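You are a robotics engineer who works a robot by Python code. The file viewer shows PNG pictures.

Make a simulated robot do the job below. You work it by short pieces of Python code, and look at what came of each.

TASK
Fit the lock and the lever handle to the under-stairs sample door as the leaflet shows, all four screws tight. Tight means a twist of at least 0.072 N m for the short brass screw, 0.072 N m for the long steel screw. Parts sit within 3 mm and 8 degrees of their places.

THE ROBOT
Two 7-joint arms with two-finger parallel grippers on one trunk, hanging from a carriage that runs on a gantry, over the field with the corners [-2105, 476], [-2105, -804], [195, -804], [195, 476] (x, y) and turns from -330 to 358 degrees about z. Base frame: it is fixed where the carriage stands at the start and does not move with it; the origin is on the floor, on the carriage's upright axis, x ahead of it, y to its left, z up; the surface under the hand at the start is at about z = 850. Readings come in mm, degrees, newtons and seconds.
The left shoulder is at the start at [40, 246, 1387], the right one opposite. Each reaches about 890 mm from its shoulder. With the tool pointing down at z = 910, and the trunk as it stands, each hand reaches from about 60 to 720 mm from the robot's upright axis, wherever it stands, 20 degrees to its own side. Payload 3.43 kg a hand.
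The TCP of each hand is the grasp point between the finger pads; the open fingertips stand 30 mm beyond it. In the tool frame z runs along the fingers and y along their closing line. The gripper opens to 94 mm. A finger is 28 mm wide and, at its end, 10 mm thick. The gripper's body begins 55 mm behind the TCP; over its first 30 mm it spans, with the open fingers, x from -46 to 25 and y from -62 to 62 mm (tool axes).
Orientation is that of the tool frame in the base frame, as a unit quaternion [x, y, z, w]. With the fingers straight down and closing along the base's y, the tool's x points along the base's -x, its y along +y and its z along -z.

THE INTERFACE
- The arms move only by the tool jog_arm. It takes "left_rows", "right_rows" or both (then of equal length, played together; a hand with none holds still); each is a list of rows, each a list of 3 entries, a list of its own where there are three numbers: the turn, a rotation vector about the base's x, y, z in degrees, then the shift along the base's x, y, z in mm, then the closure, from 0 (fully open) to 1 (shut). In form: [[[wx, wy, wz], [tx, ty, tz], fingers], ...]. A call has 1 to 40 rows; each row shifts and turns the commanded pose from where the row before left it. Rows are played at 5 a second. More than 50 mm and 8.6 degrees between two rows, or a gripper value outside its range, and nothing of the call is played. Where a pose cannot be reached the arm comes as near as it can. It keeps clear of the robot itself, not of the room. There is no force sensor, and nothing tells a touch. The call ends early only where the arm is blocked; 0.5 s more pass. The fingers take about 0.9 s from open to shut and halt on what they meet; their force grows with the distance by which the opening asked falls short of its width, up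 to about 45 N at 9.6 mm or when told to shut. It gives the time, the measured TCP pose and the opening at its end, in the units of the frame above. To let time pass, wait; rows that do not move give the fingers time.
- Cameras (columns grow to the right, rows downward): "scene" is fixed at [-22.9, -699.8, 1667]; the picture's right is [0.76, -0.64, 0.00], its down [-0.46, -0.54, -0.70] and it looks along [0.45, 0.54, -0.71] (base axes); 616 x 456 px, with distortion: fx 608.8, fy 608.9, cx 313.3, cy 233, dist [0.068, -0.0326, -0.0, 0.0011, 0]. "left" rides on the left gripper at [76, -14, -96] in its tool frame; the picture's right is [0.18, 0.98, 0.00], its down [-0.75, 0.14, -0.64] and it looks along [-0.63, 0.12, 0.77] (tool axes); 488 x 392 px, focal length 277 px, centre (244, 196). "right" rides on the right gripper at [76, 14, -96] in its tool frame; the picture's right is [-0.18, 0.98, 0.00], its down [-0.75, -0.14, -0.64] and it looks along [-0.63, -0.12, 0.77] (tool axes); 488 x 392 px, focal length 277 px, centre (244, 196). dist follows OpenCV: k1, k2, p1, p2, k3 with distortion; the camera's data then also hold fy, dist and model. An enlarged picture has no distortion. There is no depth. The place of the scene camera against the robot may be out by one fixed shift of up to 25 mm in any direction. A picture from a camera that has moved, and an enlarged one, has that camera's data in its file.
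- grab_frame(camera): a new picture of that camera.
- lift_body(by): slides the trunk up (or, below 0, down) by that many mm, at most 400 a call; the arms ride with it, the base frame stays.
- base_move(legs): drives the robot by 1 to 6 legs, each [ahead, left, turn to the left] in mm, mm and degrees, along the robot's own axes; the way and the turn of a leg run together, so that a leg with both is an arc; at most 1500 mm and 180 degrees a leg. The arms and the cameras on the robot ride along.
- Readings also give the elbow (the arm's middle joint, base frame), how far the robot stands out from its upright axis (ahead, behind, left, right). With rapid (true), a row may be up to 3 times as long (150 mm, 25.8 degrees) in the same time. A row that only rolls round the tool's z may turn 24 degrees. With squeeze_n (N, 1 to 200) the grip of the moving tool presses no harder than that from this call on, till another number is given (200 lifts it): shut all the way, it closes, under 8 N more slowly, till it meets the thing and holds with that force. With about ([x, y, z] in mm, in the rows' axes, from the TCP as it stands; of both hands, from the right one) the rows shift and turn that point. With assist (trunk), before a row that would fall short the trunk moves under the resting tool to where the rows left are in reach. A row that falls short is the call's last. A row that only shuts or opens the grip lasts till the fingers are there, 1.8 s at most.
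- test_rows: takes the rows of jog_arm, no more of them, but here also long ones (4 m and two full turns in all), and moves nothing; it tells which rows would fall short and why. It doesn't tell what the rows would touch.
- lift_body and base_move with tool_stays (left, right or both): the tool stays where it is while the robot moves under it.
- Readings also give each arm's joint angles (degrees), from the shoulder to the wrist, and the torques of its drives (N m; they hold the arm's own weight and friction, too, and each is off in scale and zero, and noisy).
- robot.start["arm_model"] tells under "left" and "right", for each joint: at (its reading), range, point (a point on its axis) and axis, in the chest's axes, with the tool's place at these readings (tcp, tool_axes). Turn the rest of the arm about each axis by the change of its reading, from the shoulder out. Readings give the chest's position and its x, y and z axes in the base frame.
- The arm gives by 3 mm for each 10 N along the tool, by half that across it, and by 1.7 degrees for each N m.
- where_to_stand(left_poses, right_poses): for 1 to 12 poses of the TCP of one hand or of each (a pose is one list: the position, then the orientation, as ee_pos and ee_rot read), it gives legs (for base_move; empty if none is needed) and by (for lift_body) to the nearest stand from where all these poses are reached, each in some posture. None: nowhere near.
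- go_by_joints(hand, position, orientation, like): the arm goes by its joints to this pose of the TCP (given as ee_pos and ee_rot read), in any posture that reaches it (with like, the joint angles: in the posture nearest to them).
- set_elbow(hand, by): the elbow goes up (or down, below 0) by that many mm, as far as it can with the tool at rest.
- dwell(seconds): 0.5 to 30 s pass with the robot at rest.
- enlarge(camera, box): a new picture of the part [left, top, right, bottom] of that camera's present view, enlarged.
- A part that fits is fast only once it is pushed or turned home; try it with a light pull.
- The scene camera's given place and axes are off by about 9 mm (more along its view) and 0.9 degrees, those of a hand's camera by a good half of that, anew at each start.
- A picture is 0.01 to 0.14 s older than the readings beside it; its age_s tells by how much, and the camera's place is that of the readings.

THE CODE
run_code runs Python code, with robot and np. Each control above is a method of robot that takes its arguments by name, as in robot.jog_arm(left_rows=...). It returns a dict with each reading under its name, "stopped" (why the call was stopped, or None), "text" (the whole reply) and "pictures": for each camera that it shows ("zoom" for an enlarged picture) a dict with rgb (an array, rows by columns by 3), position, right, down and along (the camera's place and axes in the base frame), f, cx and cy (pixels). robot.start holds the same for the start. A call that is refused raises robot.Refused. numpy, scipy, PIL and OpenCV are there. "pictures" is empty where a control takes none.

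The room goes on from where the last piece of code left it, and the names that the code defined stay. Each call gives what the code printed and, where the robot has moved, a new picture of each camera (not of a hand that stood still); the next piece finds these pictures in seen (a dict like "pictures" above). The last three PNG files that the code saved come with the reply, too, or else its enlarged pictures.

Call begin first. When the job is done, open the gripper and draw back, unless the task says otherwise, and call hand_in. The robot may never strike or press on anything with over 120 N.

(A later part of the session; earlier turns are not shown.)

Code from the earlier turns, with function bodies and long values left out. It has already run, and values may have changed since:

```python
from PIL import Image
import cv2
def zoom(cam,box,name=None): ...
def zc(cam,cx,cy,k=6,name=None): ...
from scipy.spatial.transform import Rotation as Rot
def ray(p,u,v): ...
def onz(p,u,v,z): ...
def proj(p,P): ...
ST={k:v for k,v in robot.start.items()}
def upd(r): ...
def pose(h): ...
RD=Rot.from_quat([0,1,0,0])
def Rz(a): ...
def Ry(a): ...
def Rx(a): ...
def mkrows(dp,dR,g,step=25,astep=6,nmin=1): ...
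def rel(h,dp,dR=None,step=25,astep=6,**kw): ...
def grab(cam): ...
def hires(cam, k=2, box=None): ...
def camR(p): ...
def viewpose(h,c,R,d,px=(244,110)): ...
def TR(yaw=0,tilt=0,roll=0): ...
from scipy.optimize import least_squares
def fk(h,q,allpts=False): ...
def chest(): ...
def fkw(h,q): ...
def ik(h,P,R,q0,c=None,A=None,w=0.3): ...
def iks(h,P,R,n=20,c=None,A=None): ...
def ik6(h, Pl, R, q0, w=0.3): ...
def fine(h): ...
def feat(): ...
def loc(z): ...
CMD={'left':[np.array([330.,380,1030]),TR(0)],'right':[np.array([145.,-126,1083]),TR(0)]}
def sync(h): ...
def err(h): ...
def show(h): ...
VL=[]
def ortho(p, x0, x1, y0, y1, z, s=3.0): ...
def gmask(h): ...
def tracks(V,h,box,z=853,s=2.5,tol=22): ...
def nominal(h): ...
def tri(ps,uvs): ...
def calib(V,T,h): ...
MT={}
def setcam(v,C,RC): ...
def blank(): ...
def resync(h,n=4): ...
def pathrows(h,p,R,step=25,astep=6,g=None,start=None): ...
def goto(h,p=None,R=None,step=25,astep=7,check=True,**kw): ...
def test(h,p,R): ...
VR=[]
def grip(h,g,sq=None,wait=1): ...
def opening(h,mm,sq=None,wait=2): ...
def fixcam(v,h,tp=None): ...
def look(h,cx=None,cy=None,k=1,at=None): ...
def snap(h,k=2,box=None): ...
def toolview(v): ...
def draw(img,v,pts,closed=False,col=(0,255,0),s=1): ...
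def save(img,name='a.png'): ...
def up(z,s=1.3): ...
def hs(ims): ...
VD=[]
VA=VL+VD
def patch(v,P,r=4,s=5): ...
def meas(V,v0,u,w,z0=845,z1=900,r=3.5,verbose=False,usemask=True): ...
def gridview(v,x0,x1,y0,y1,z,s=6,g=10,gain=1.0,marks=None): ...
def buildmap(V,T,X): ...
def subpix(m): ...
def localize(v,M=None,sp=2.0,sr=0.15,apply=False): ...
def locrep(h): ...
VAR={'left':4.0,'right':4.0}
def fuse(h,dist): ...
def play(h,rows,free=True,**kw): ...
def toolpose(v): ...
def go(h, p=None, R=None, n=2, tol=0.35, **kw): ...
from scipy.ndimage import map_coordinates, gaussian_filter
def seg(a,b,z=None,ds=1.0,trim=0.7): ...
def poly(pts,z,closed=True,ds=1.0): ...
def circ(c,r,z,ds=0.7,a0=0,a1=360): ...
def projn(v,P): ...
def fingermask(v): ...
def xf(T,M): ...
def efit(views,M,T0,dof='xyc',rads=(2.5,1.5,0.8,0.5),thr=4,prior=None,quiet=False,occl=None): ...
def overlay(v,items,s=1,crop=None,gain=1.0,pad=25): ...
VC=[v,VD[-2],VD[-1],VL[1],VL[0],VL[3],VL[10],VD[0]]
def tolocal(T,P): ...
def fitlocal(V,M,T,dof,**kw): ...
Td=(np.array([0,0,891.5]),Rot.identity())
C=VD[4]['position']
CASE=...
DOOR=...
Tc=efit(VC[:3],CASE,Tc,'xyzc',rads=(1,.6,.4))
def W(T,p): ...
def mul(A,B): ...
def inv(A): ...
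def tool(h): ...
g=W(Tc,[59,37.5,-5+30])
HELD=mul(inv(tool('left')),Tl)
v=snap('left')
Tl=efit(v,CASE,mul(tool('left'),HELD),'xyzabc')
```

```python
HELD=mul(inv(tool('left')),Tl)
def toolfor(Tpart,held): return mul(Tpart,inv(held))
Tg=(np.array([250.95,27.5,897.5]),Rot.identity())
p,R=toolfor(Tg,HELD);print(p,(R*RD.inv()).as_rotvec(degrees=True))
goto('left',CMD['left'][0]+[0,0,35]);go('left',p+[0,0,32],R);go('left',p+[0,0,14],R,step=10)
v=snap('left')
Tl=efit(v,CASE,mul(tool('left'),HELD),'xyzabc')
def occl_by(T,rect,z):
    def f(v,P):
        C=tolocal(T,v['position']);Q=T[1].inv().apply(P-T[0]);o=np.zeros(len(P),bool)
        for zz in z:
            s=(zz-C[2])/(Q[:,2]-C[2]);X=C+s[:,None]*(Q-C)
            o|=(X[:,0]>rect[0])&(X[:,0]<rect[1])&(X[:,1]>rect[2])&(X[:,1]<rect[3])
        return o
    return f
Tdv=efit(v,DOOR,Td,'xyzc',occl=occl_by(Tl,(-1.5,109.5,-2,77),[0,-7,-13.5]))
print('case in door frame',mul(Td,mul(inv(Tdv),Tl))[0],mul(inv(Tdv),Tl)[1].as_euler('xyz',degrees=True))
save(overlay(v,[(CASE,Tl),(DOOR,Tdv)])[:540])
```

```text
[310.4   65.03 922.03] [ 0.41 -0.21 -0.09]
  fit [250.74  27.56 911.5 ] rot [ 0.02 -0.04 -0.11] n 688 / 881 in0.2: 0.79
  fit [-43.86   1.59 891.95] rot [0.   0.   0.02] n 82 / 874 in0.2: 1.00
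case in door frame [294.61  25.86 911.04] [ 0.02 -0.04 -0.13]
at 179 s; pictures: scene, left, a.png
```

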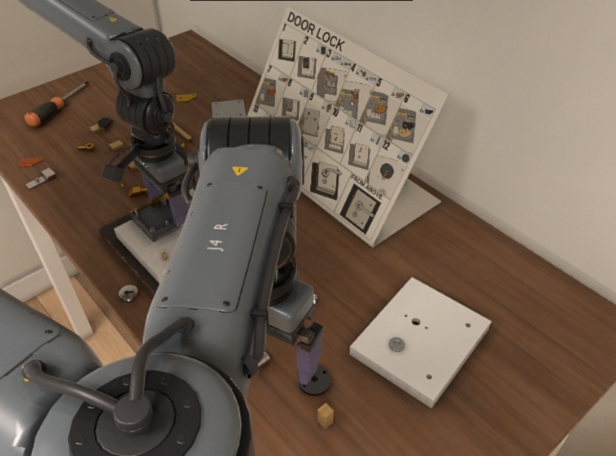

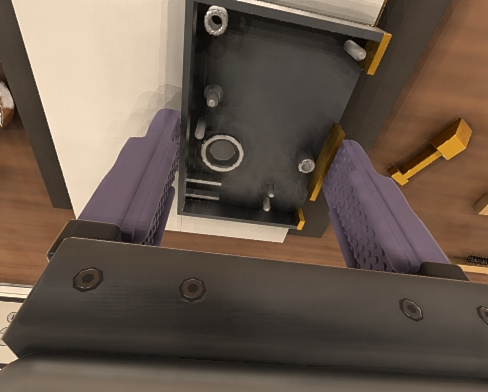

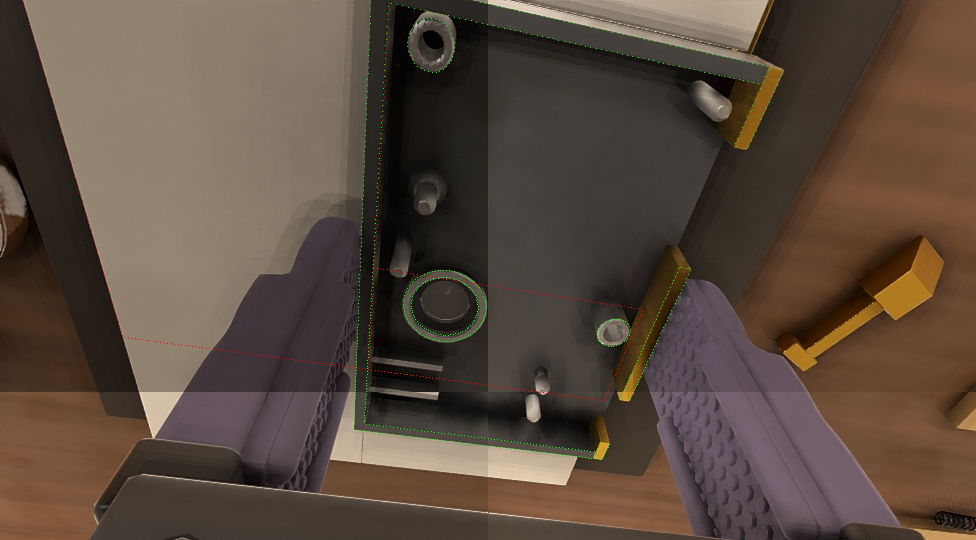

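```python
import inspect
BODY={'left':[(0,505),(128,474),(976,562),(976,784),(0,784)],'right':[(0,640),(95,552),(885,446),(976,480),(976,784),(0,784)]}
def fingermask(v):
    if 'mask' in v: return v['mask']
    H,W_=v['rgb'].shape[:2];m=np.full((H,W_),255,np.uint8)
    if v.get('cam') in MT:
        tv=toolview(v);o=v.get('open',94.2)/2;boxes=[]
        for s in (-1,1):
            boxes+=[((-14.5,14.5),(s*(o-.4),s*(o+11.5)),(10,30.3)),((-15.5,15.5),(s*(o-.4),s*(o+18)),(-40,12)),((-17,17),(s*(o-.4),s*(o+22)),(-60,-30))]
        for bx in boxes:
            P=np.array([[x,y,z] for x in bx[0] for y in bx[1] for z in bx[2]],float);uv,z=projn(tv,P)
            cv2.fillConvexPoly(m,cv2.convexHull(np.round(np.clip(uv,-2e4,2e4)).astype(np.int32)),0)
        b=(np.array(BODY[v['cam']],float)-[488,392])/553.8*v['f']+[v['cx'],v['cy']]
        cv2.fillPoly(m,[np.round(b).astype(np.int32)],0)
    v['mask']=m;return m
def efit(views,M,T0,dof='xyc',rads=(2.5,1.5,0.8,0.5),thr=4,pw=0.08,quiet=False,occl=None):
    if isinstance(views,dict): views=[views]
    T=(np.array(T0[0],float),T0[1]);idx=['xyzabc'.index(c) for c in dof]
    ims=[]
    for v in views:
        if 'blur' not in v: v['blur']=cv2.GaussianBlur(np.sqrt(v['rgb'].astype(np.float32)*255),(0,0),0.9)
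        ims.append(v['blur'])
    def mv(T,x):
        y=np.zeros(6);y[idx]=x;c=T[1].apply(M[:,:3].mean(0))
        dR=Rot.from_rotvec(y[3:],degrees=True);return (T[0]+y[:3]+c-dR.apply(c),dR*T[1])
    for rad in rads:
        obs=[];P,Tn=xf(T,M)
        for v,im in zip(views,ims):
            H,W_=im.shape[:2];uv,z=projn(v,P);t=projn(v,P+Tn*.1)[0]-uv;t/=np.linalg.norm(t,axis=1)[:,None];n=np.stack([-t[:,1],t[:,0]],1)
            sc=v['f']/z;ok=(z>10)&(uv[:,0]>3)&(uv[:,0]<W_-3)&(uv[:,1]>3)&(uv[:,1]<H-3)
            mk=fingermask(v);ok[ok]&=mk[uv[ok,1].astype(int),uv[ok,0].astype(int)]>0
            if occl is not None: ok&=~occl(v,P)
            ii=np.where(ok)[0]
            if not len(ii): continue
            Rr=max(2.0,rad*np.median(sc[ii]));s=np.arange(-Rr-1,Rr+1.01,.25)
            pr=0
            for tt in (-1,0,1):
                Q=uv[ii,None]+s[None,:,None]*n[ii,None]+tt*t[ii,None]-.5
                pr=pr+np.stack([map_coordinates(im[...,c],[Q[...,1],Q[...,0]],order=1,mode='nearest') for c in range(3)],-1)/3
            g=np.linalg.norm(pr[:,4:]-pr[:,:-4],axis=2)/np.sqrt(3);ss=s[2:-2]
            pk=np.zeros_like(g,bool);pk[:,1:-1]=(g[:,1:-1]>=g[:,:-2])&(g[:,1:-1]>=g[:,2:])
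            k=np.argmax(pk*np.sqrt(g)*np.exp(-.5*(ss/Rr/.8)**2),1);gm=g[np.arange(len(ii)),k];good=(gm>thr)&pk[np.arange(len(ii)),k]
            obs.append((v,ii[good],uv[ii[good]]+ss[k[good],None]*n[ii[good]],n[ii[good]],sc[ii[good]]))
        if sum(len(o[1]) for o in obs)<6: print('efit: too few edges');return T
        def res(x):
            P=xf(mv(T,x),M)[0]
            r=np.concatenate([((projn(v,P[ii])[0]-q)*n).sum(1)/sc for v,ii,q,n,sc in obs])
            return np.concatenate([r]+[x*pw]*4) 
        so=least_squares(res,np.zeros(len(idx)),loss='cauchy',f_scale=max(0.12,rad/4));T=mv(T,so.x)
    r=so.fun[:-4*len(idx)]
    if not quiet: print('  fit',T[0],'rot',T[1].as_euler('xyz',degrees=True),'n',len(r),'/',len(M)*len(views),'in0.2: %.2f'%np.mean(np.abs(r)<.2))
    return T
for w in VA+VR+[v]: w.pop('mask',None)
# door frame with its origin at the pocket's back corner
DO=np.array([250.,26.2,891.5]);DOORL=DOOR.copy();DOORL[:,:2]-=DO[:2];Td=(DO,Rot.identity())
Tdv=efit(v,DOORL,Td,'xyzc',occl=occl_by(Tl,(-1.5,109.5,-2,77),[0,-7,-13.5]))
Tr=mul(Td,mul(inv(Tdv),Tl));print('case in door frame',Tr[0],Tr[1].as_euler('xyz',degrees=True))
im=overlay(v,[(CASE,Tl),(DOORL,Tdv)]);im[fingermask(v)==0]//=2;save(im[:540])
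```

```text
fit [251.17  27.22 890.97] rot [0.   0.   0.08] n 215 / 874 in0.2: 1.00
case in door frame [249.58  26.55 912.03] [ 0.02 -0.04 -0.19]
at 179 s; pictures: a.png
```

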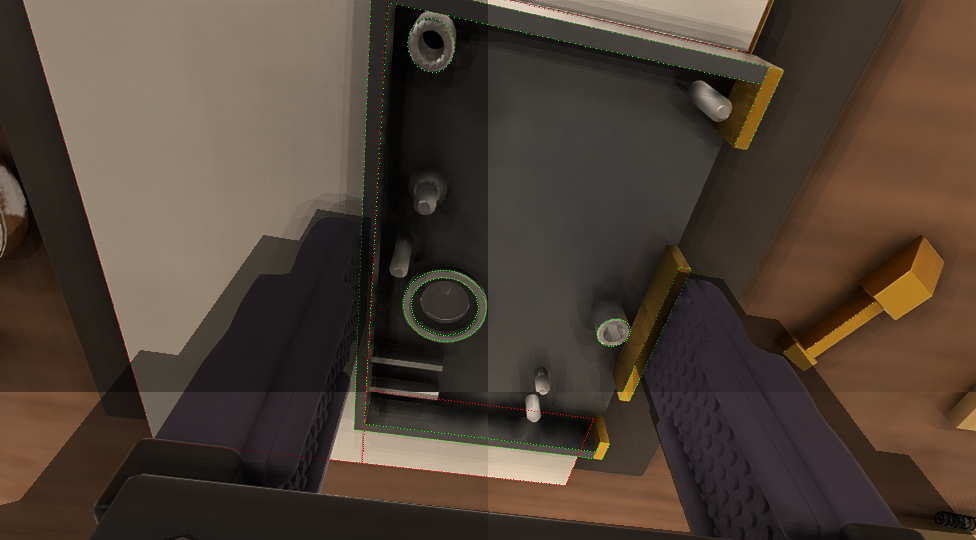

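```python
def mcase():
    global v,Tl,Tdv
    v=snap('left');Tl=efit(v,CASE,mul(tool('left'),HELD),'xyzabc',rads=(1,.5),quiet=True)
    Tdv=efit(v,DOORL,Td,'xyzc',occl=occl_by(Tl,(-1.5,109.5,-2,77),[0,-7,-13.5]),quiet=True)
    Tr=mul(Td,mul(inv(Tdv),Tl));print('case',Tr[0],Tr[1].as_euler('xyz',degrees=True),'held',mul(inv(tool('left')),Tl)[0],'err',err('left')[:3]);return Tr
def corr(h,Tr,Tg,dz=0,rot='z',**kw):
    # move the tool so that the part measured at Tr goes to Tg in x, y and turn, and by dz in height
    dR=Tg[1]*Tr[1].inv()
    if rot=='z': dR=Rz(dR.as_rotvec(degrees=True)[2])
    if rot is None: dR=Rot.identity()
    arm=Tr[0]-CMD[h][0];d=Tg[0]-Tr[0];d[2]=dz
    return rel(h,d-(dR.apply(arm)-arm),dR,**kw)
corr('left',Tr,Tg,-3);Tr=mcase()
corr('left',Tr,Tg,-2.5);Tr=mcase()
corr('left',Tr,Tg,0);Tr=mcase()
blank()
```

```text
case [252.09  27.07 908.94] [ 0.07 -0.03  0.32] held [ 59.46 -37.75  24.21] err [ 0.14 -0.32  1.37]
case [250.7   28.48 907.03] [ 0.03 -0.01 -0.23] held [ 59.46 -37.75  24.15] err [-0.29 -0.01  0.45]
case [251.61  27.76 906.08] [ 0.05 -0.03 -0.19] held [ 59.46 -37.75  24.21] err [ 0.84  0.08 -0.11]
at 180 s; pictures: scene, left, z.png
```

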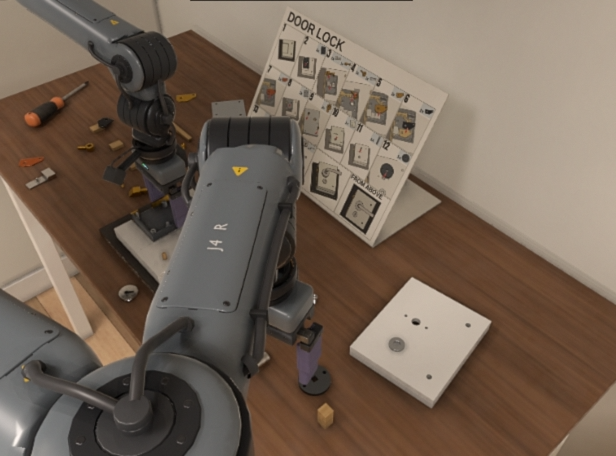

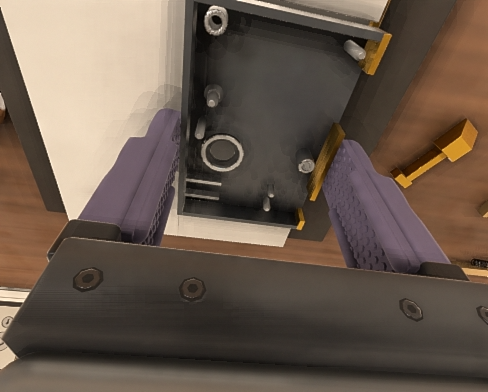

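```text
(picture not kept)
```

```python
upd(robot.dwell(seconds=0.6));Tr=mcase()
for d in [[0,0,0],[0,0,0],[-.3,0,0],[-.3,0,0],[-.3,0,0],[.3,0,0],[0,-.3,0],[0,0,0]]:
    rel('left',d);print(d,ST['time'],end=' ');Tr=mcase()
blank()
```

```text
case [252.03  27.34 905.63] [ 0.03 -0.03 -0.1 ] held [ 59.46 -37.75  24.19] err [ 0.64  0.08 -0.11]
[0, 0, 0] 180.9 case [252.07  27.38 905.64] [ 0.04 -0.03 -0.11] held [ 59.46 -37.75  24.19] err [ 0.74  0.18 -0.11]
[0, 0, 0] 181.2 case [252.08  27.41 905.64] [ 0.04 -0.03 -0.11] held [ 59.46 -37.75  24.19] err [ 0.74  0.18 -0.11]
[-0.3, 0, 0] 181.5 case [251.42  27.79 906.15] [ 0.02 -0.02 -0.19] held [ 59.46 -37.75  24.17] err [ 0.94  0.08 -0.01]
[-0.3, 0, 0] 181.8 case [251.22  27.81 906.33] [ 0.03 -0.03 -0.2 ] held [ 59.46 -37.75  24.19] err [0.59 0.1  0.11]
[-0.3, 0, 0] 182.5 case [249.85  27.24 906.91] [ 0.   -0.03 -0.19] held [ 59.46 -37.75  24.18] err [-0.07  0.2  -0.25]
[0.3, 0, 0] 183.1 case [251.79  27.19 905.64] [ 0.03  0.01 -0.13] held [ 59.47 -37.75  24.16] err [ 0.7   0.27 -0.99]
[0, -0.3, 0] 183.4 case [250.55  27.49 906.63] [ 0.07  0.02 -0.2 ] held [ 59.46 -37.75  24.2 ] err [ 0.14  0.4  -0.35]
[0, 0, 0] 183.7 case [250.6   27.56 906.68] [ 0.04  0.01 -0.2 ] held [ 59.47 -37.75  24.17] err [ 0.24  0.5  -0.35]
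at 184 s; pictures: scene, z.png
```

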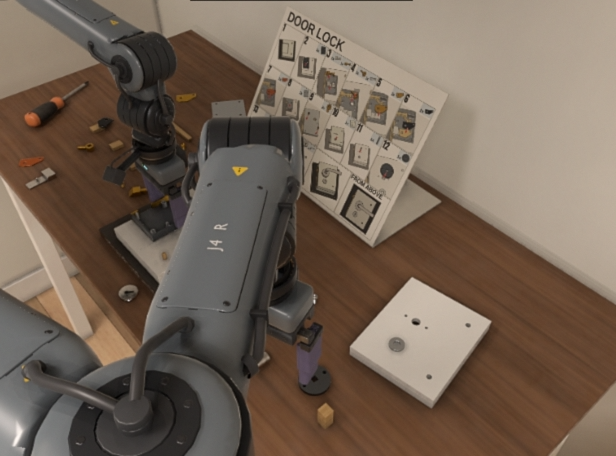

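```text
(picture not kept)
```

```python
rel('left',[0,0,4]);upd(robot.dwell(seconds=0.5))
fixedtp=tool('left');fixedtp=(fixedtp[0].copy(),fixedtp[1])
def raw():
    v=snap('left');fixcam(v,'left',fixedtp)
    Tl=mul(fixedtp,HELD)
    T=efit(v,DOORL,Td,'xyzabc',occl=occl_by(Tl,(-1.5,109.5,-2,77),[0,-7,-13.5]),quiet=True,pw=0.02)
    T2=efit(v,DOORL,Td,'xyc',occl=occl_by(Tl,(-1.5,109.5,-2,77),[0,-7,-13.5]),quiet=True,pw=0.02)
    c=[60,38,0]
    return np.concatenate([W(Td,c)-W(T,c),-T[1].as_rotvec(degrees=True)]),(W(Td,c)-W(T2,c))[:2]
cum=np.zeros(3)
for d in [[0,0,0],[.3,0,0],[.3,0,0],[.3,0,0],[.3,0,0],[-.3,0,0],[-.3,0,0],[-.3,0,0],[-.3,0,0],[0,0,-1],[0,0,-1],[0,0,1],[0,0,1],[0,0,.01],[0,0,.01]]:
    rel('left',d,free=False);rel('left',[0,0,0],free=False);cum+=d;a,b=raw()
    print(cum,'6dof',a,'xy',b,'read',fine('left')-fixedtp[0],ST['left_joint angles'],ST['chest position'][2])
blank()
```

```text
[0. 0. 0.] 6dof [-0.98 -1.02  0.25 -0.    0.    0.02] xy [-0.69 -1.17] read [-0.64  0.68  0.48] [80.5, 18.0, -105.3, 92.9, -72.5, -10.2, 164.1] 1355.4
[0.3 0.  0. ] 6dof [-0.97 -1.03  0.24 -0.01  0.01  0.03] xy [-0.71 -1.19] read [-0.64  0.68  0.48] [80.6, 18.0, -105.3, 92.9, -72.5, -10.2, 164.1] 1355.4
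[0.6 0.  0. ] 6dof [-0.41 -1.74 -0.58  0.03  0.01  0.01] xy [-1.1  -1.33] read [-0.84 -0.72 -1.12] [80.5, 17.8, -105.4, 92.6, -72.4, -10.2, 164.0] 1355.3
[0.9 0.  0. ] 6dof [-0.39 -1.69 -0.55  0.01  0.01  0.02] xy [-1.05 -1.32] read [-0.84 -0.62 -1.02] [80.5, 17.9, -105.4, 92.6, -72.4, -10.2, 164.0] 1355.4
[1.2 0.  0. ] 6dof [ 0.89 -1.58 -0.29 -0.    0.02  0.01] xy [ 0.73 -1.4 ] read [ 1.46 -0.62  0.18] [80.5, 17.8, -105.3, 92.4, -72.4, -10.1, 163.8] 1355.4
[0.9 0.  0. ] 6dof [ 0.84 -1.52 -0.12  0.01  0.02  0.01] xy [ 0.78 -1.44] read [ 1.46 -0.52  0.38] [80.5, 17.8, -105.3, 92.4, -72.5, -10.1, 163.8] 1355.4
[0.6 0.  0. ] 6dof [-0.01 -2.27  0.09  0.01  0.02  0.01] xy [ 0.01 -2.31] read [-0.24 -0.72  0.98] [80.5, 17.8, -105.3, 92.5, -72.5, -10.2, 164.0] 1355.4
[0.3 0.  0. ] 6dof [-0.24 -2.36  0.29  0.01  0.02  0.01] xy [-0.1  -2.54] read [-0.54 -0.82  1.18] [80.5, 17.8, -105.3, 92.6, -72.5, -10.2, 164.1] 1355.4
[-0.  0.  0.] 6dof [-1.12 -1.56  0.53  0.02  0.01  0.03] xy [-0.52 -1.87] read [-0.64 -1.02  0.68] [80.5, 18.0, -105.3, 92.9, -72.6, -10.2, 164.2] 1355.4
[-0.  0. -1.] 6dof [ 0.15  0.4  -0.27 -0.97  1.54 -0.97] xy [-2.8  -0.67] read [-1.14  0.18 -1.02] [80.3, 17.9, -105.4, 92.7, -72.4, -10.4, 164.0] 1355.4
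[-0.  0. -2.] 6dof [ 0.15  0.67 -0.93 -1.03  1.63 -1.05] xy [-3.75 -0.04] read [ 0.06 -0.12 -2.92] [80.3, 17.9, -105.4, 92.6, -72.4, -10.4, 164.0] 1355.3
[-0.  0. -1.] 6dof [-1.56 -1.5  -0.88  0.01  0.    0.02] xy [-2.59 -0.89] read [-1.04 -0.02  0.58] [80.4, 18.0, -105.3, 92.8, -72.5, -10.4, 164.1] 1355.3
[-0.  0.  0.] 6dof [-0.98 -0.61  0.36  0.03  0.01  0.03] xy [-0.58 -0.81] read [0.46 0.78 0.68] [80.5, 18.1, -105.2, 92.9, -72.6, -10.3, 164.1] 1355.3
[-0.    0.    0.01] 6dof [-0.96 -0.66  0.29  0.    0.01  0.02] xy [-0.65 -0.83] read [0.46 0.68 0.68] [80.5, 18.1, -105.2, 92.9, -72.6, -10.3, 164.1] 1355.4
[-0.    0.    0.02] 6dof [-0.96 -0.69  0.28 -0.    0.01  0.02] xy [-0.66 -0.86] read [0.46 0.68 0.68] [80.5, 18.1, -105.2, 92.9, -72.6, -10.3, 164.1] 1355.4
at 195 s; pictures: scene, left, z.png
```

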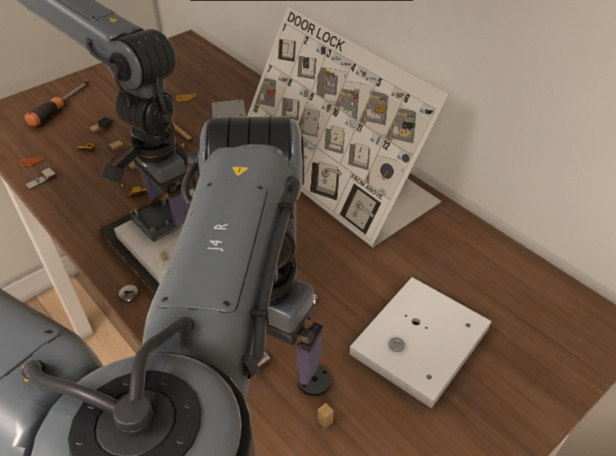

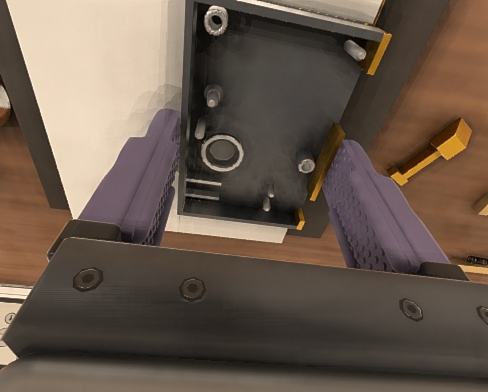

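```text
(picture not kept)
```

```python
def lift(by):
    r=upd(robot.lift_body(by=float(by)))
    for h in CMD: CMD[h][0]=CMD[h][0]+[0,0,by]
    if r['stopped']: print('lift stopped',r['stopped'])
    return r
for d in [1,2,-2,-1,-1,-1,2]:
    r=lift(d);a,b=raw();print(d,ST['time'],'6dof',a,'read',fine('left')-fixedtp[0],ST['left_joint angles'],ST['chest position'][2])
rel('left',[0,0,0],free=False);a,b=raw();print('6dof',a,'read',fine('left')-fixedtp[0],ST['left_joint angles'],ST['chest position'][2])
blank()
```

```text
1 195.9 6dof [-1.17 -0.79  1.62  0.01 -0.01  0.02] read [0.36 0.48 1.98] [80.6, 18.1, -105.1, 93.1, -72.7, -10.3, 164.2] 1355.4
2 196.7 6dof [-0.52 -1.21  3.33 -0.02  0.    0.02] read [-0.04  0.28  3.18] [80.8, 17.9, -105.7, 92.9, -72.3, -10.0, 164.2] 1358.8
-2 197.3 6dof [-1.02 -1.21  1.44  0.04  0.02  0.03] read [-0.54 -0.12  3.38] [80.6, 17.9, -105.7, 92.7, -72.1, -10.1, 164.1] 1358.7
-1 198.0 6dof [-1.1  -1.19  0.62 -0.01  0.    0.02] read [-1.04 -0.92  0.58] [80.6, 17.9, -105.8, 92.7, -72.1, -10.2, 164.1] 1358.8
-1 198.8 6dof [-1.15 -1.26 -0.07 -0.02  0.01  0.03] read [-0.64  0.48  0.78] [80.7, 17.9, -105.6, 92.9, -72.2, -10.1, 164.2] 1355.7
-1 199.4 6dof [-0.01  0.84 -0.49 -0.98  1.6  -1.04] read [-0.34  0.38 -1.12] [80.5, 17.9, -105.7, 92.7, -72.1, -10.2, 164.1] 1355.7
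2 200.0 6dof [-1.55 -1.41  0.68 -0.   -0.    0.02] read [-1.64 -1.22  1.08] [80.7, 18.0, -105.6, 93.0, -72.3, -10.2, 164.3] 1355.7
6dof [-1.51 -1.29  0.67  0.02  0.02  0.02] read [-1.54 -1.12  1.08] [80.7, 18.0, -105.6, 93.0, -72.3, -10.1, 164.3] 1355.7
at 200 s; pictures: scene, z.png
```

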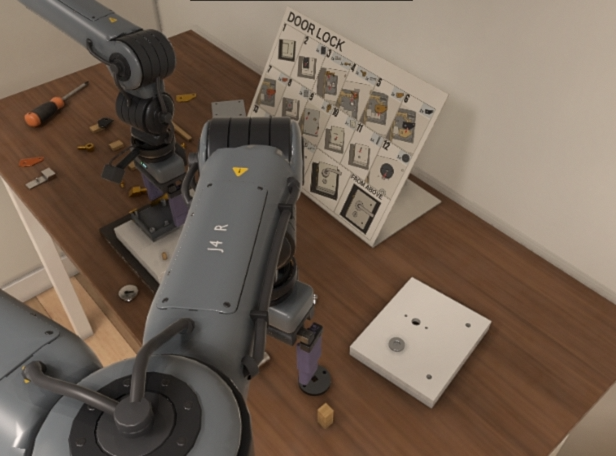

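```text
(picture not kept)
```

```python
def settle(h,free=True): return rel(h,[0,0,0],free=free)
def servo(h,mfun,Tg,tol=0.35,atol=0.4,n=8,gain=0.8,rot='z',ctr=None):
    for i in range(n):
        Tr=mfun();c=np.zeros(3) if ctr is None else np.array(ctr,float)
        A=(W(Tr,c),Tr[1]);B=(W(Tg,c),Tg[1])
        d=(B[0]-A[0])[:2];da=(B[1]*A[1].inv()).as_rotvec(degrees=True)[2] if rot else 0
        if np.abs(d).max()<tol and abs(da)<atol: return Tr
        if i==n-1: print('servo not converged',d,da);return Tr
        g=gain if np.linalg.norm(d)<2 else 1
        B=(A[0]+g*(B[0]-A[0]),Rz(da if abs(da)>atol*.6 else 0)*A[1])
        corr(h,A,B,0,'z');settle(h)
lift(-3.5)
Tr=servo('left',mcase,Tg,ctr=[54,37,0],atol=.25)
blank()
```

```text
case [250.25  27.52 907.65] [ 0.05  0.02 -0.18] held [ 59.48 -37.73  24.14] err [-0.34 -0.72 -0.14]
case [251.15  26.45 906.99] [0.08 0.   0.32] held [ 59.47 -37.74  24.17] err [-0.75 -0.69  0.75]
case [250.6   28.4  907.31] [ 0.07 -0.02 -0.19] held [ 59.47 -37.74  24.17] err [0.06 0.71 0.55]
case [251.27  27.73 907.51] [ 0.09 -0.01 -0.2 ] held [ 59.47 -37.74  24.17] err [-0.65  0.04  0.58]
case [250.8   26.92 907.17] [ 0.01 -0.02  0.29] held [ 59.48 -37.73  24.14] err [ 0.2  -0.6  -0.37]
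case [250.83  27.02 907.09] [ 0.04 -0.03  0.3 ] held [ 59.47 -37.73  24.18] err [-0.07 -0.71 -0.37]
case [251.04  28.37 907.3 ] [ 0.01 -0.06 -0.2 ] held [ 59.47 -37.73  24.16] err [0.28 0.17 0.2 ]
case [250.96  26.89 907.45] [-0.01 -0.08 -0.2 ] held [ 59.47 -37.73  24.15] err [-0.62  0.08 -0.29]
servo not converged [-0.14  0.81] 0.204334776939631
at 207 s; pictures: scene, right, left, z.png
```

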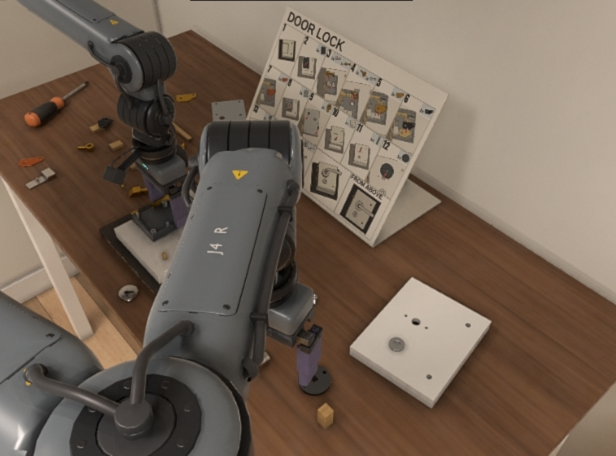

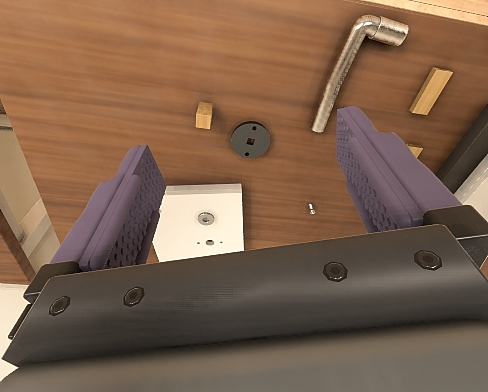

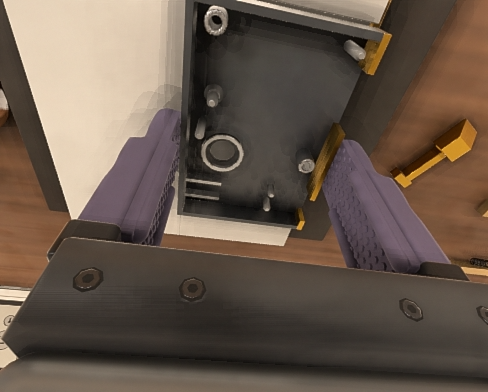

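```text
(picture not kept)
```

```python
Tg=(np.array([250.95,27.6,897.5]),Rot.identity())
Tr=servo('left',mcase,Tg,ctr=[54,37,0],atol=.5,gain=0.6,n=10)
if np.abs(W(Tr,[54,37,0])-W(Tg,[54,37,0]))[:2].max()<0.45:
    for i in range(4):
        z0=Tr[0][2];lift(-2);Tr=mcase()
        if z0-Tr[0][2]<0.8: break
save(overlay(v,[(CASE,Tl),(DOORL,Tdv)])[:540])
```

```text
case [250.96  26.88 907.42] [ 0.01 -0.09 -0.2 ] held [ 59.47 -37.74  24.19] err [-0.62  0.08 -0.29]
case [250.77  27.74 907.29] [ 0.03 -0.1  -0.21] held [ 59.48 -37.73  24.17] err [ 0.45  0.12 -0.39]
case [250.56  27.8  905.41] [-0.   -0.08 -0.21] held [ 59.48 -37.73  24.11] err [0.35 1.12 1.71]
case [250.27  27.91 903.24] [-0.02 -0.08 -0.2 ] held [ 59.48 -37.73  24.11] err [0.35 0.22 1.31]
case [251.03  28.02 901.24] [ 0.   -0.06 -0.15] held [ 59.48 -37.73  24.09] err [ 1.05  1.32 -0.19]
case [250.86  28.35 899.16] [ 0.09 -0.05 -0.2 ] held [ 59.46 -37.73  24.2 ] err [1.65 0.92 1.51]
at 210 s; pictures: scene, right, left, a.png
```

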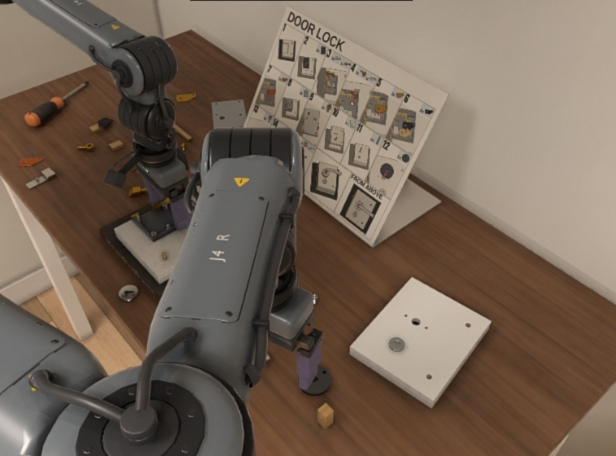

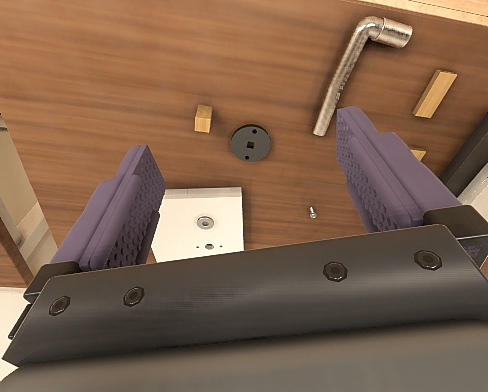

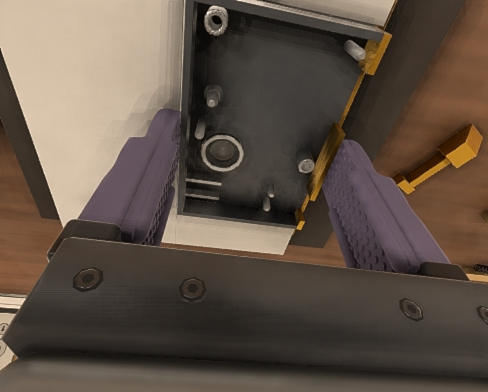

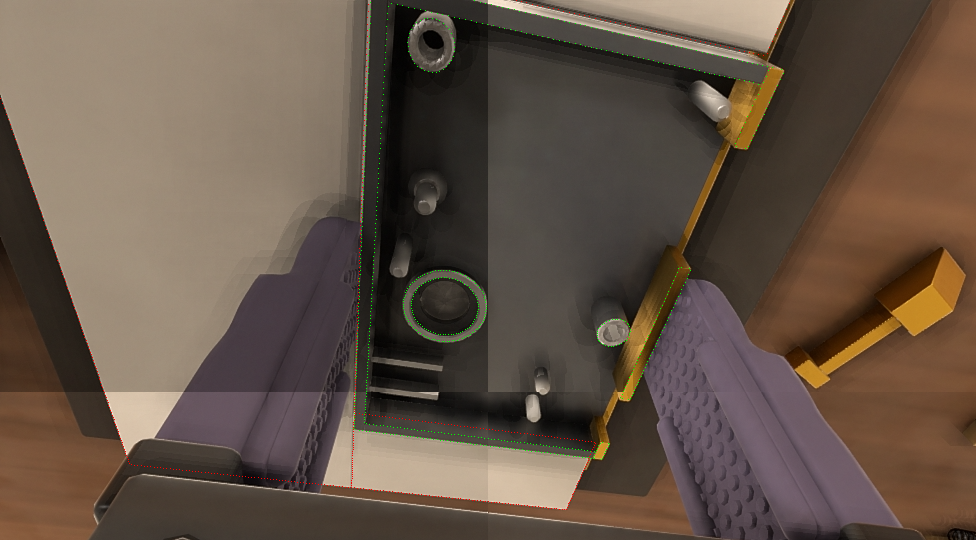

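```python
rel('left',[0,-.7,0],free=False);Tr=mcase()
for i in range(5):
    z0=Tr[0][2];lift(-1);Tr=mcase()
    if z0-Tr[0][2]<0.35: break
blank()
```

```text
case [250.89  27.03 899.41] [ 0.07 -0.04 -0.19] held [ 59.47 -37.74  24.15] err [ 0.85  0.62 -0.59]
case [250.78  27.02 898.73] [ 0.09 -0.02 -0.2 ] held [ 59.47 -37.74  24.15] err [0.95 1.12 1.21]
case [250.52  27.05 897.87] [ 0.09 -0.04 -0.22] held [ 59.47 -37.73  24.18] err [-0.25  0.82  0.71]
case [250.42  27.08 897.91] [ 0.08 -0.03 -0.18] held [ 59.47 -37.74  24.16] err [-0.25  0.92  1.71]
at 213 s; pictures: scene, right, z.png
```

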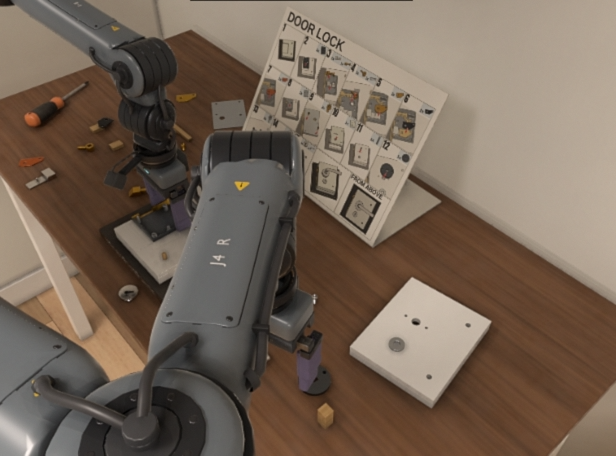

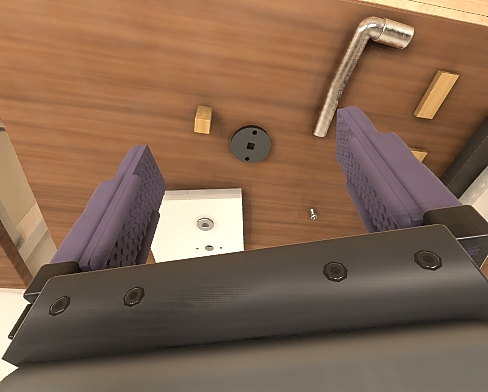

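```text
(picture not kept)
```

```python
lift(-3);Tr=mcase();lift(3.5)
opening('left',86);rel('left',[0,0,40],step=15);lift(10);VAR['left']=2
VK=[]
for yaw,tilt,roll,d,cc in [(0,18,0,210,[305,66]),(-90,12,0,200,[305,66]),(-180,12,0,210,[305,66]),(-45,0,0,220,[305,66])]:
    R=TR(yaw,tilt,roll);p=viewpose('left',cc+[895],R,d,(244,100))
    try: r=goto('left',p,R)
    except RuntimeError as e: print(yaw,tilt,roll,e);continue
    settle('left');show('left');VK.append(snap('left'))
Tc=(np.array([250.5,27.1,897.9]),Rz(-.2))
for v in VK:
    Tl=efit(v,CASE,Tc,'xyzc');Tdv=efit(v,DOORL,Td,'xyzc',occl=occl_by(Tl,(-1.5,109.5,-2,77),[0,-7]))
    Tr=mul(Td,mul(inv(Tdv),Tl));print('case',Tr[0],Tr[1].as_euler('xyz',degrees=True))
save(VK[1]['rgb'][:540])
```

```text
case [248.94  26.71 896.62] [ 0.1  -0.03  0.16] held [ 59.47 -37.74  24.18] err [-0.15  0.92  4.61]
left cmd [336.32  66.59 989.24] err [ 0.08  0.01  0.06  0.11 -0.09 -0.02] open 85.6 q [  91   10 -114   76  -75   23  155]
left cmd [306.88  42.42 984.53] err [ 0.12 -0.02  0.37  0.06 -0.07  0.07] open 85.6 q [ 101   -1 -127   92  -65   10   91]
left cmd [282.23  64.55 992.17] err [-0.23 -0.25  0.03  0.04  0.07  0.03] open 85.6 q [ 103   12 -127  113  -55  -12    7]
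left cmd [ 304.16   66.5  1005.62] err [ 0.04  0.1   0.08  0.08 -0.01  0.09] open 85.6 q [  90   19 -108  101  -72   -3  126]
  fit [251.58  28.16 896.95] rot [ 0.    0.   -0.17] n 795 / 881 in0.2: 0.76
  fit [250.64  27.35 890.54] rot [0.   0.   0.01] n 262 / 874 in0.2: 0.94
case [250.94  27.01 897.92] [ 0.    0.   -0.18]
  fit [251.81  27.98 898.46] rot [ 0.    0.   -0.25] n 792 / 881 in0.2: 0.76
  fit [250.84  27.23 891.98] rot [ 0.    0.   -0.16] n 370 / 874 in0.2: 0.98
case [250.97  26.96 897.99] [ 0.   0.  -0.1]
  fit [251.36  27.98 898.53] rot [ 0.    0.   -0.35] n 778 / 881 in0.2: 0.78
  fit [250.3   27.09 892.03] rot [ 0.    0.   -0.27] n 304 / 874 in0.2: 0.92
case [251.07  27.1  898.  ] [ 0.    0.   -0.08]
  fit [251.58  27.32 898.71] rot [ 0.    0.   -0.16] n 823 / 881 in0.2: 0.83
  fit [250.65  26.55 892.62] rot [ 0.    0.   -0.03] n 416 / 874 in0.2: 0.93
case [250.93  26.97 897.58] [ 0.    0.   -0.13]
at 232 s; pictures: scene, right, left, a.png
```

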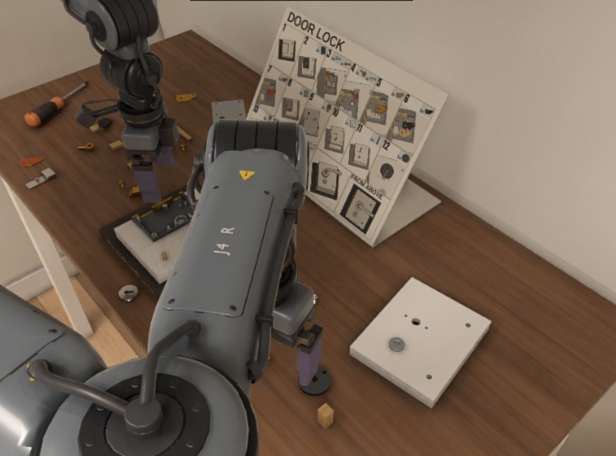

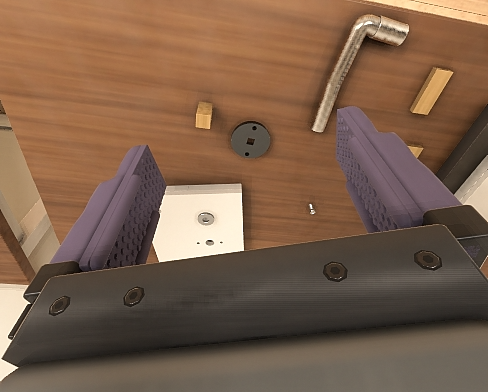

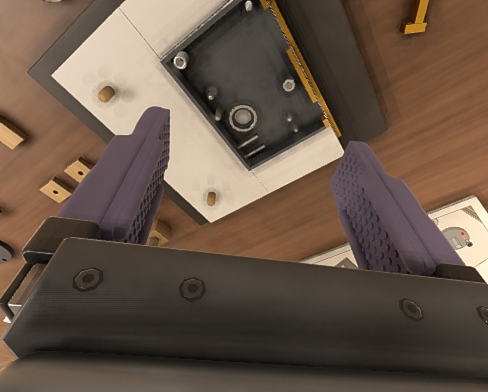

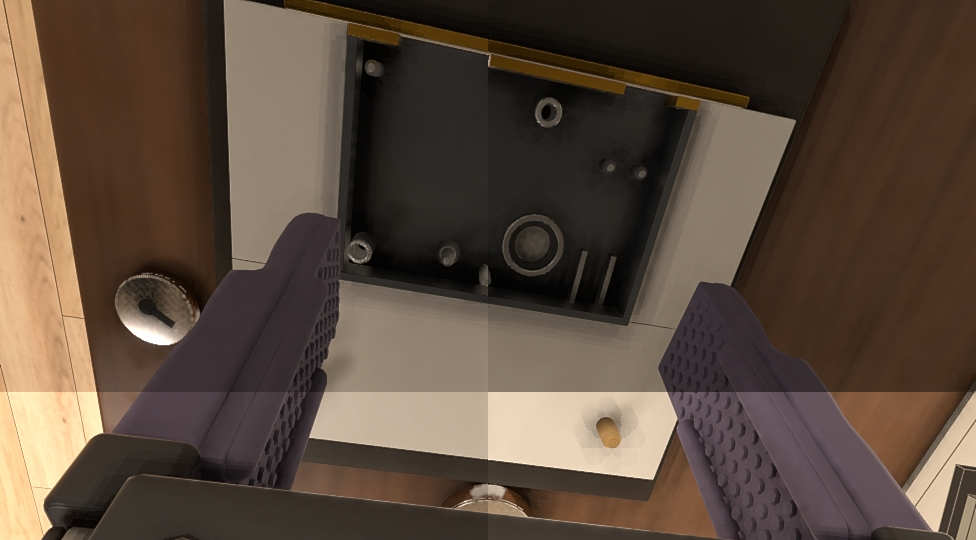

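```python
Tc=(np.array([250.95,27.0,897.92]),Rz(-.12))
def viewsof(h,c,specs,k=4,px=(244,100),zmin=935):
    out=[]
    for yaw,tilt,d in specs:
        R=TR(yaw,tilt);p=viewpose(h,c,R,d,px)
        if p[2]<zmin: print('too low',p);continue
        try: goto(h,p,R)
        except RuntimeError as e: print(yaw,tilt,e);continue
        settle(h);out.append(look(h,k=k,at=c))
    return out
goto('left',[280,250,1010],TR(-45))
VB=viewsof('left',[198,398,855],[(0,18,190),(-90,-15,210),(-180,0,200)],k=3.3)
save(hs([v['rgb'] for v in VB]),'a.png')
VLa=viewsof('left',[320,200,855],[(-135,0,210),(-45,18,190),(35,-10,210)],k=3.5)
save(hs([v['rgb'] for v in VLa]),'b.png')
```

```text
too low [231.57 399.68 929.76]
too low [344.93 177.45 929.76]
at 250 s; pictures: scene, left, a.png, b.png
```

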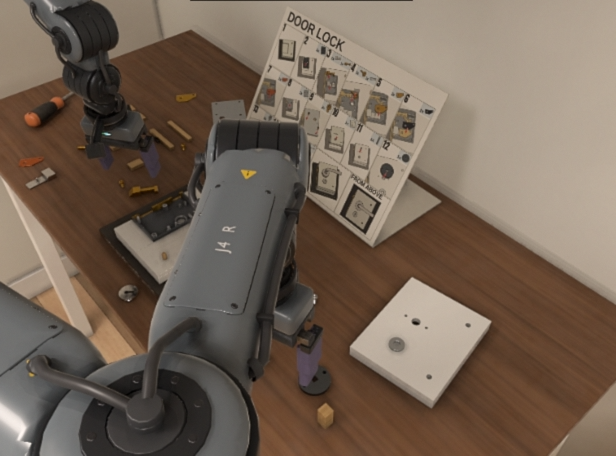

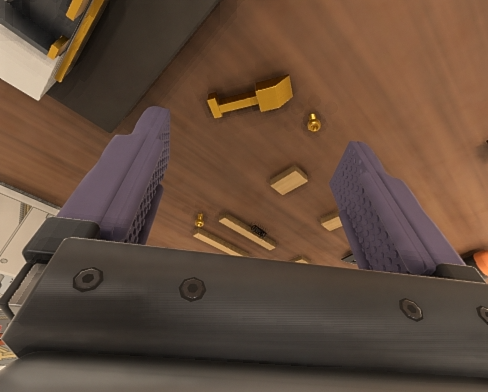

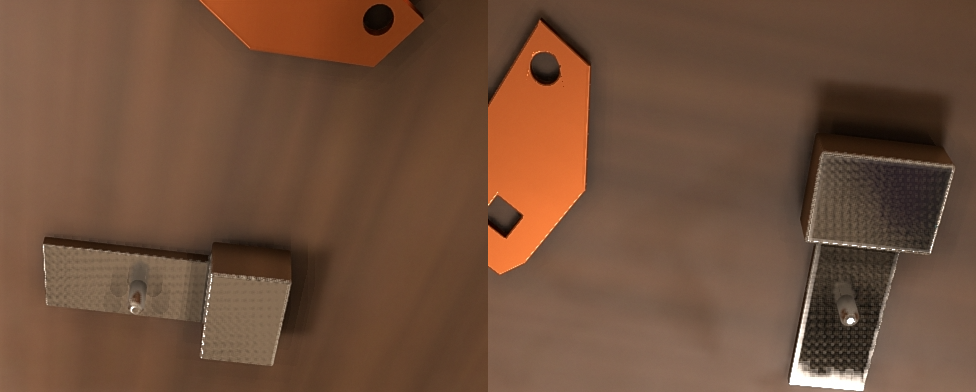

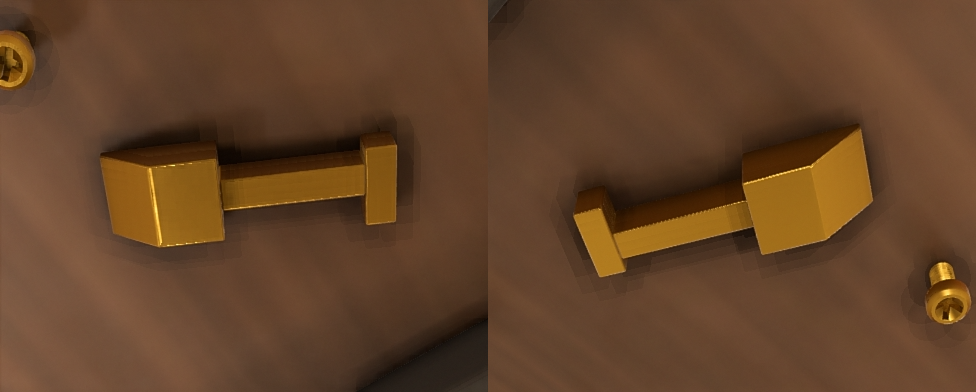

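```python
def tri2(V,uvs):
    P=tri(V,uvs);return np.append(P,max(np.linalg.norm(proj(v,P)-u)*np.linalg.norm(P-v['position'])/v['f'] for v,u in zip(V,uvs)))
a,b=VB
for n,(p,q) in {'head x+ y+':((291,281),(822-488,151)),'head x+ y-':((273,365),(953-488,166)),'head x- y-':((201,358),(933-488,253)),'head x- y+':((210,274),(807-488,241)),'tail y+':((44,245),(790-488,383)),'tail y-':((46,305),(864-488,390)),'stump':((134,309),(851-488,320)),'head bottom x+ y+':((291,251),(817-488,136))}.items(): print(n,tri2([a,b],[p,q]))
a,b=VLa
for n,(p,q) in {'head rear top A':((217,159),(764-488,254)),'head rear top B':((224,240),(744-488,183)),'bevel top A':((151,168),(825-488,240)),'bevel top B':((159,247),(812-488,167)),'nose A':((101,156),(873-488,200)),'nose B':((112,233),(860-488,125)),'tail A':((397,145),(600-488,277)),'tail B':((396,222),(574-488,212)),'tail A in':((365,148),(626-488,271)),'tail B in':((367,224),(598-488,206)),'shank A':((365,165),(621-488,258)),'shank B':((365,195),(613-488,232)),'screw':((9,65),(951-488,310))}.items(): print(n,tri2([a,b],[p,q]))
```

```text
head x+ y+ [211.8  383.98 861.92   0.03]
head x+ y- [213.78 358.89 862.53   0.01]
head x- y- [196.37 356.4  861.6    0.1 ]
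head x- y+ [194.12 382.13 861.8    0.1 ]
tail y+ [156.87 375.59 853.72   0.02]
tail y- [157.88 357.78 853.39   0.06]
stump [178.8  368.35 861.52   0.04]
head bottom x+ y+ [211.68 383.97 851.92   0.34]
head rear top A [320.99 210.86 861.7    0.12]
head rear top B [313.48 196.99 861.73   0.31]
bevel top A [309.96 216.57 862.12   0.24]
bevel top B [302.11 203.2  862.01   0.38]
nose A [300.87 221.5  852.05   0.31]
nose B [293.21 207.74 851.76   0.7 ]
tail A [350.22 192.93 859.2    0.32]
tail B [343.07 179.68 858.74   0.16]
tail A in [345.08 195.76 859.2    0.49]
tail B in [338.37 182.31 858.67   0.55]
shank A [343.56 192.98 859.19   0.48]
shank B [340.63 187.91 858.86   0.27]
screw [300.59 245.41 864.77   0.07]
at 250 s; pictures: none, as the robot has not moved
```

```python
import os,glob
fs=sorted(glob.glob('*'),key=os.path.getmtime);print(len(fs));print(fs[:5]);
zs=[f for f in fs if 'zoom' in f];print(zs[215:262])
```

```text
9
['now.json', 'printed.txt', 'left.png', 'right.png', 'c.png']
[]
at 250 s; pictures: none, as the robot has not moved
```

```python
LC=np.array(Image.open('c.png').convert('RGB'));save(LC,'leaf456.png')
def crop(im,x0,y0,x1,y1,s,gain=1.4):
    o=cv2.resize(im[y0:y1,x0:x1],None,fx=s,fy=s,interpolation=cv2.INTER_CUBIC);return (255*(o/255.)**(1/gain)).astype(np.uint8)
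save(crop(LC,300,100,630,440,3),'a.png');save(crop(LC,0,220,300,490,3),'b.png')
```

```text
at 250 s; pictures: leaf456.png, a.png, b.png
```

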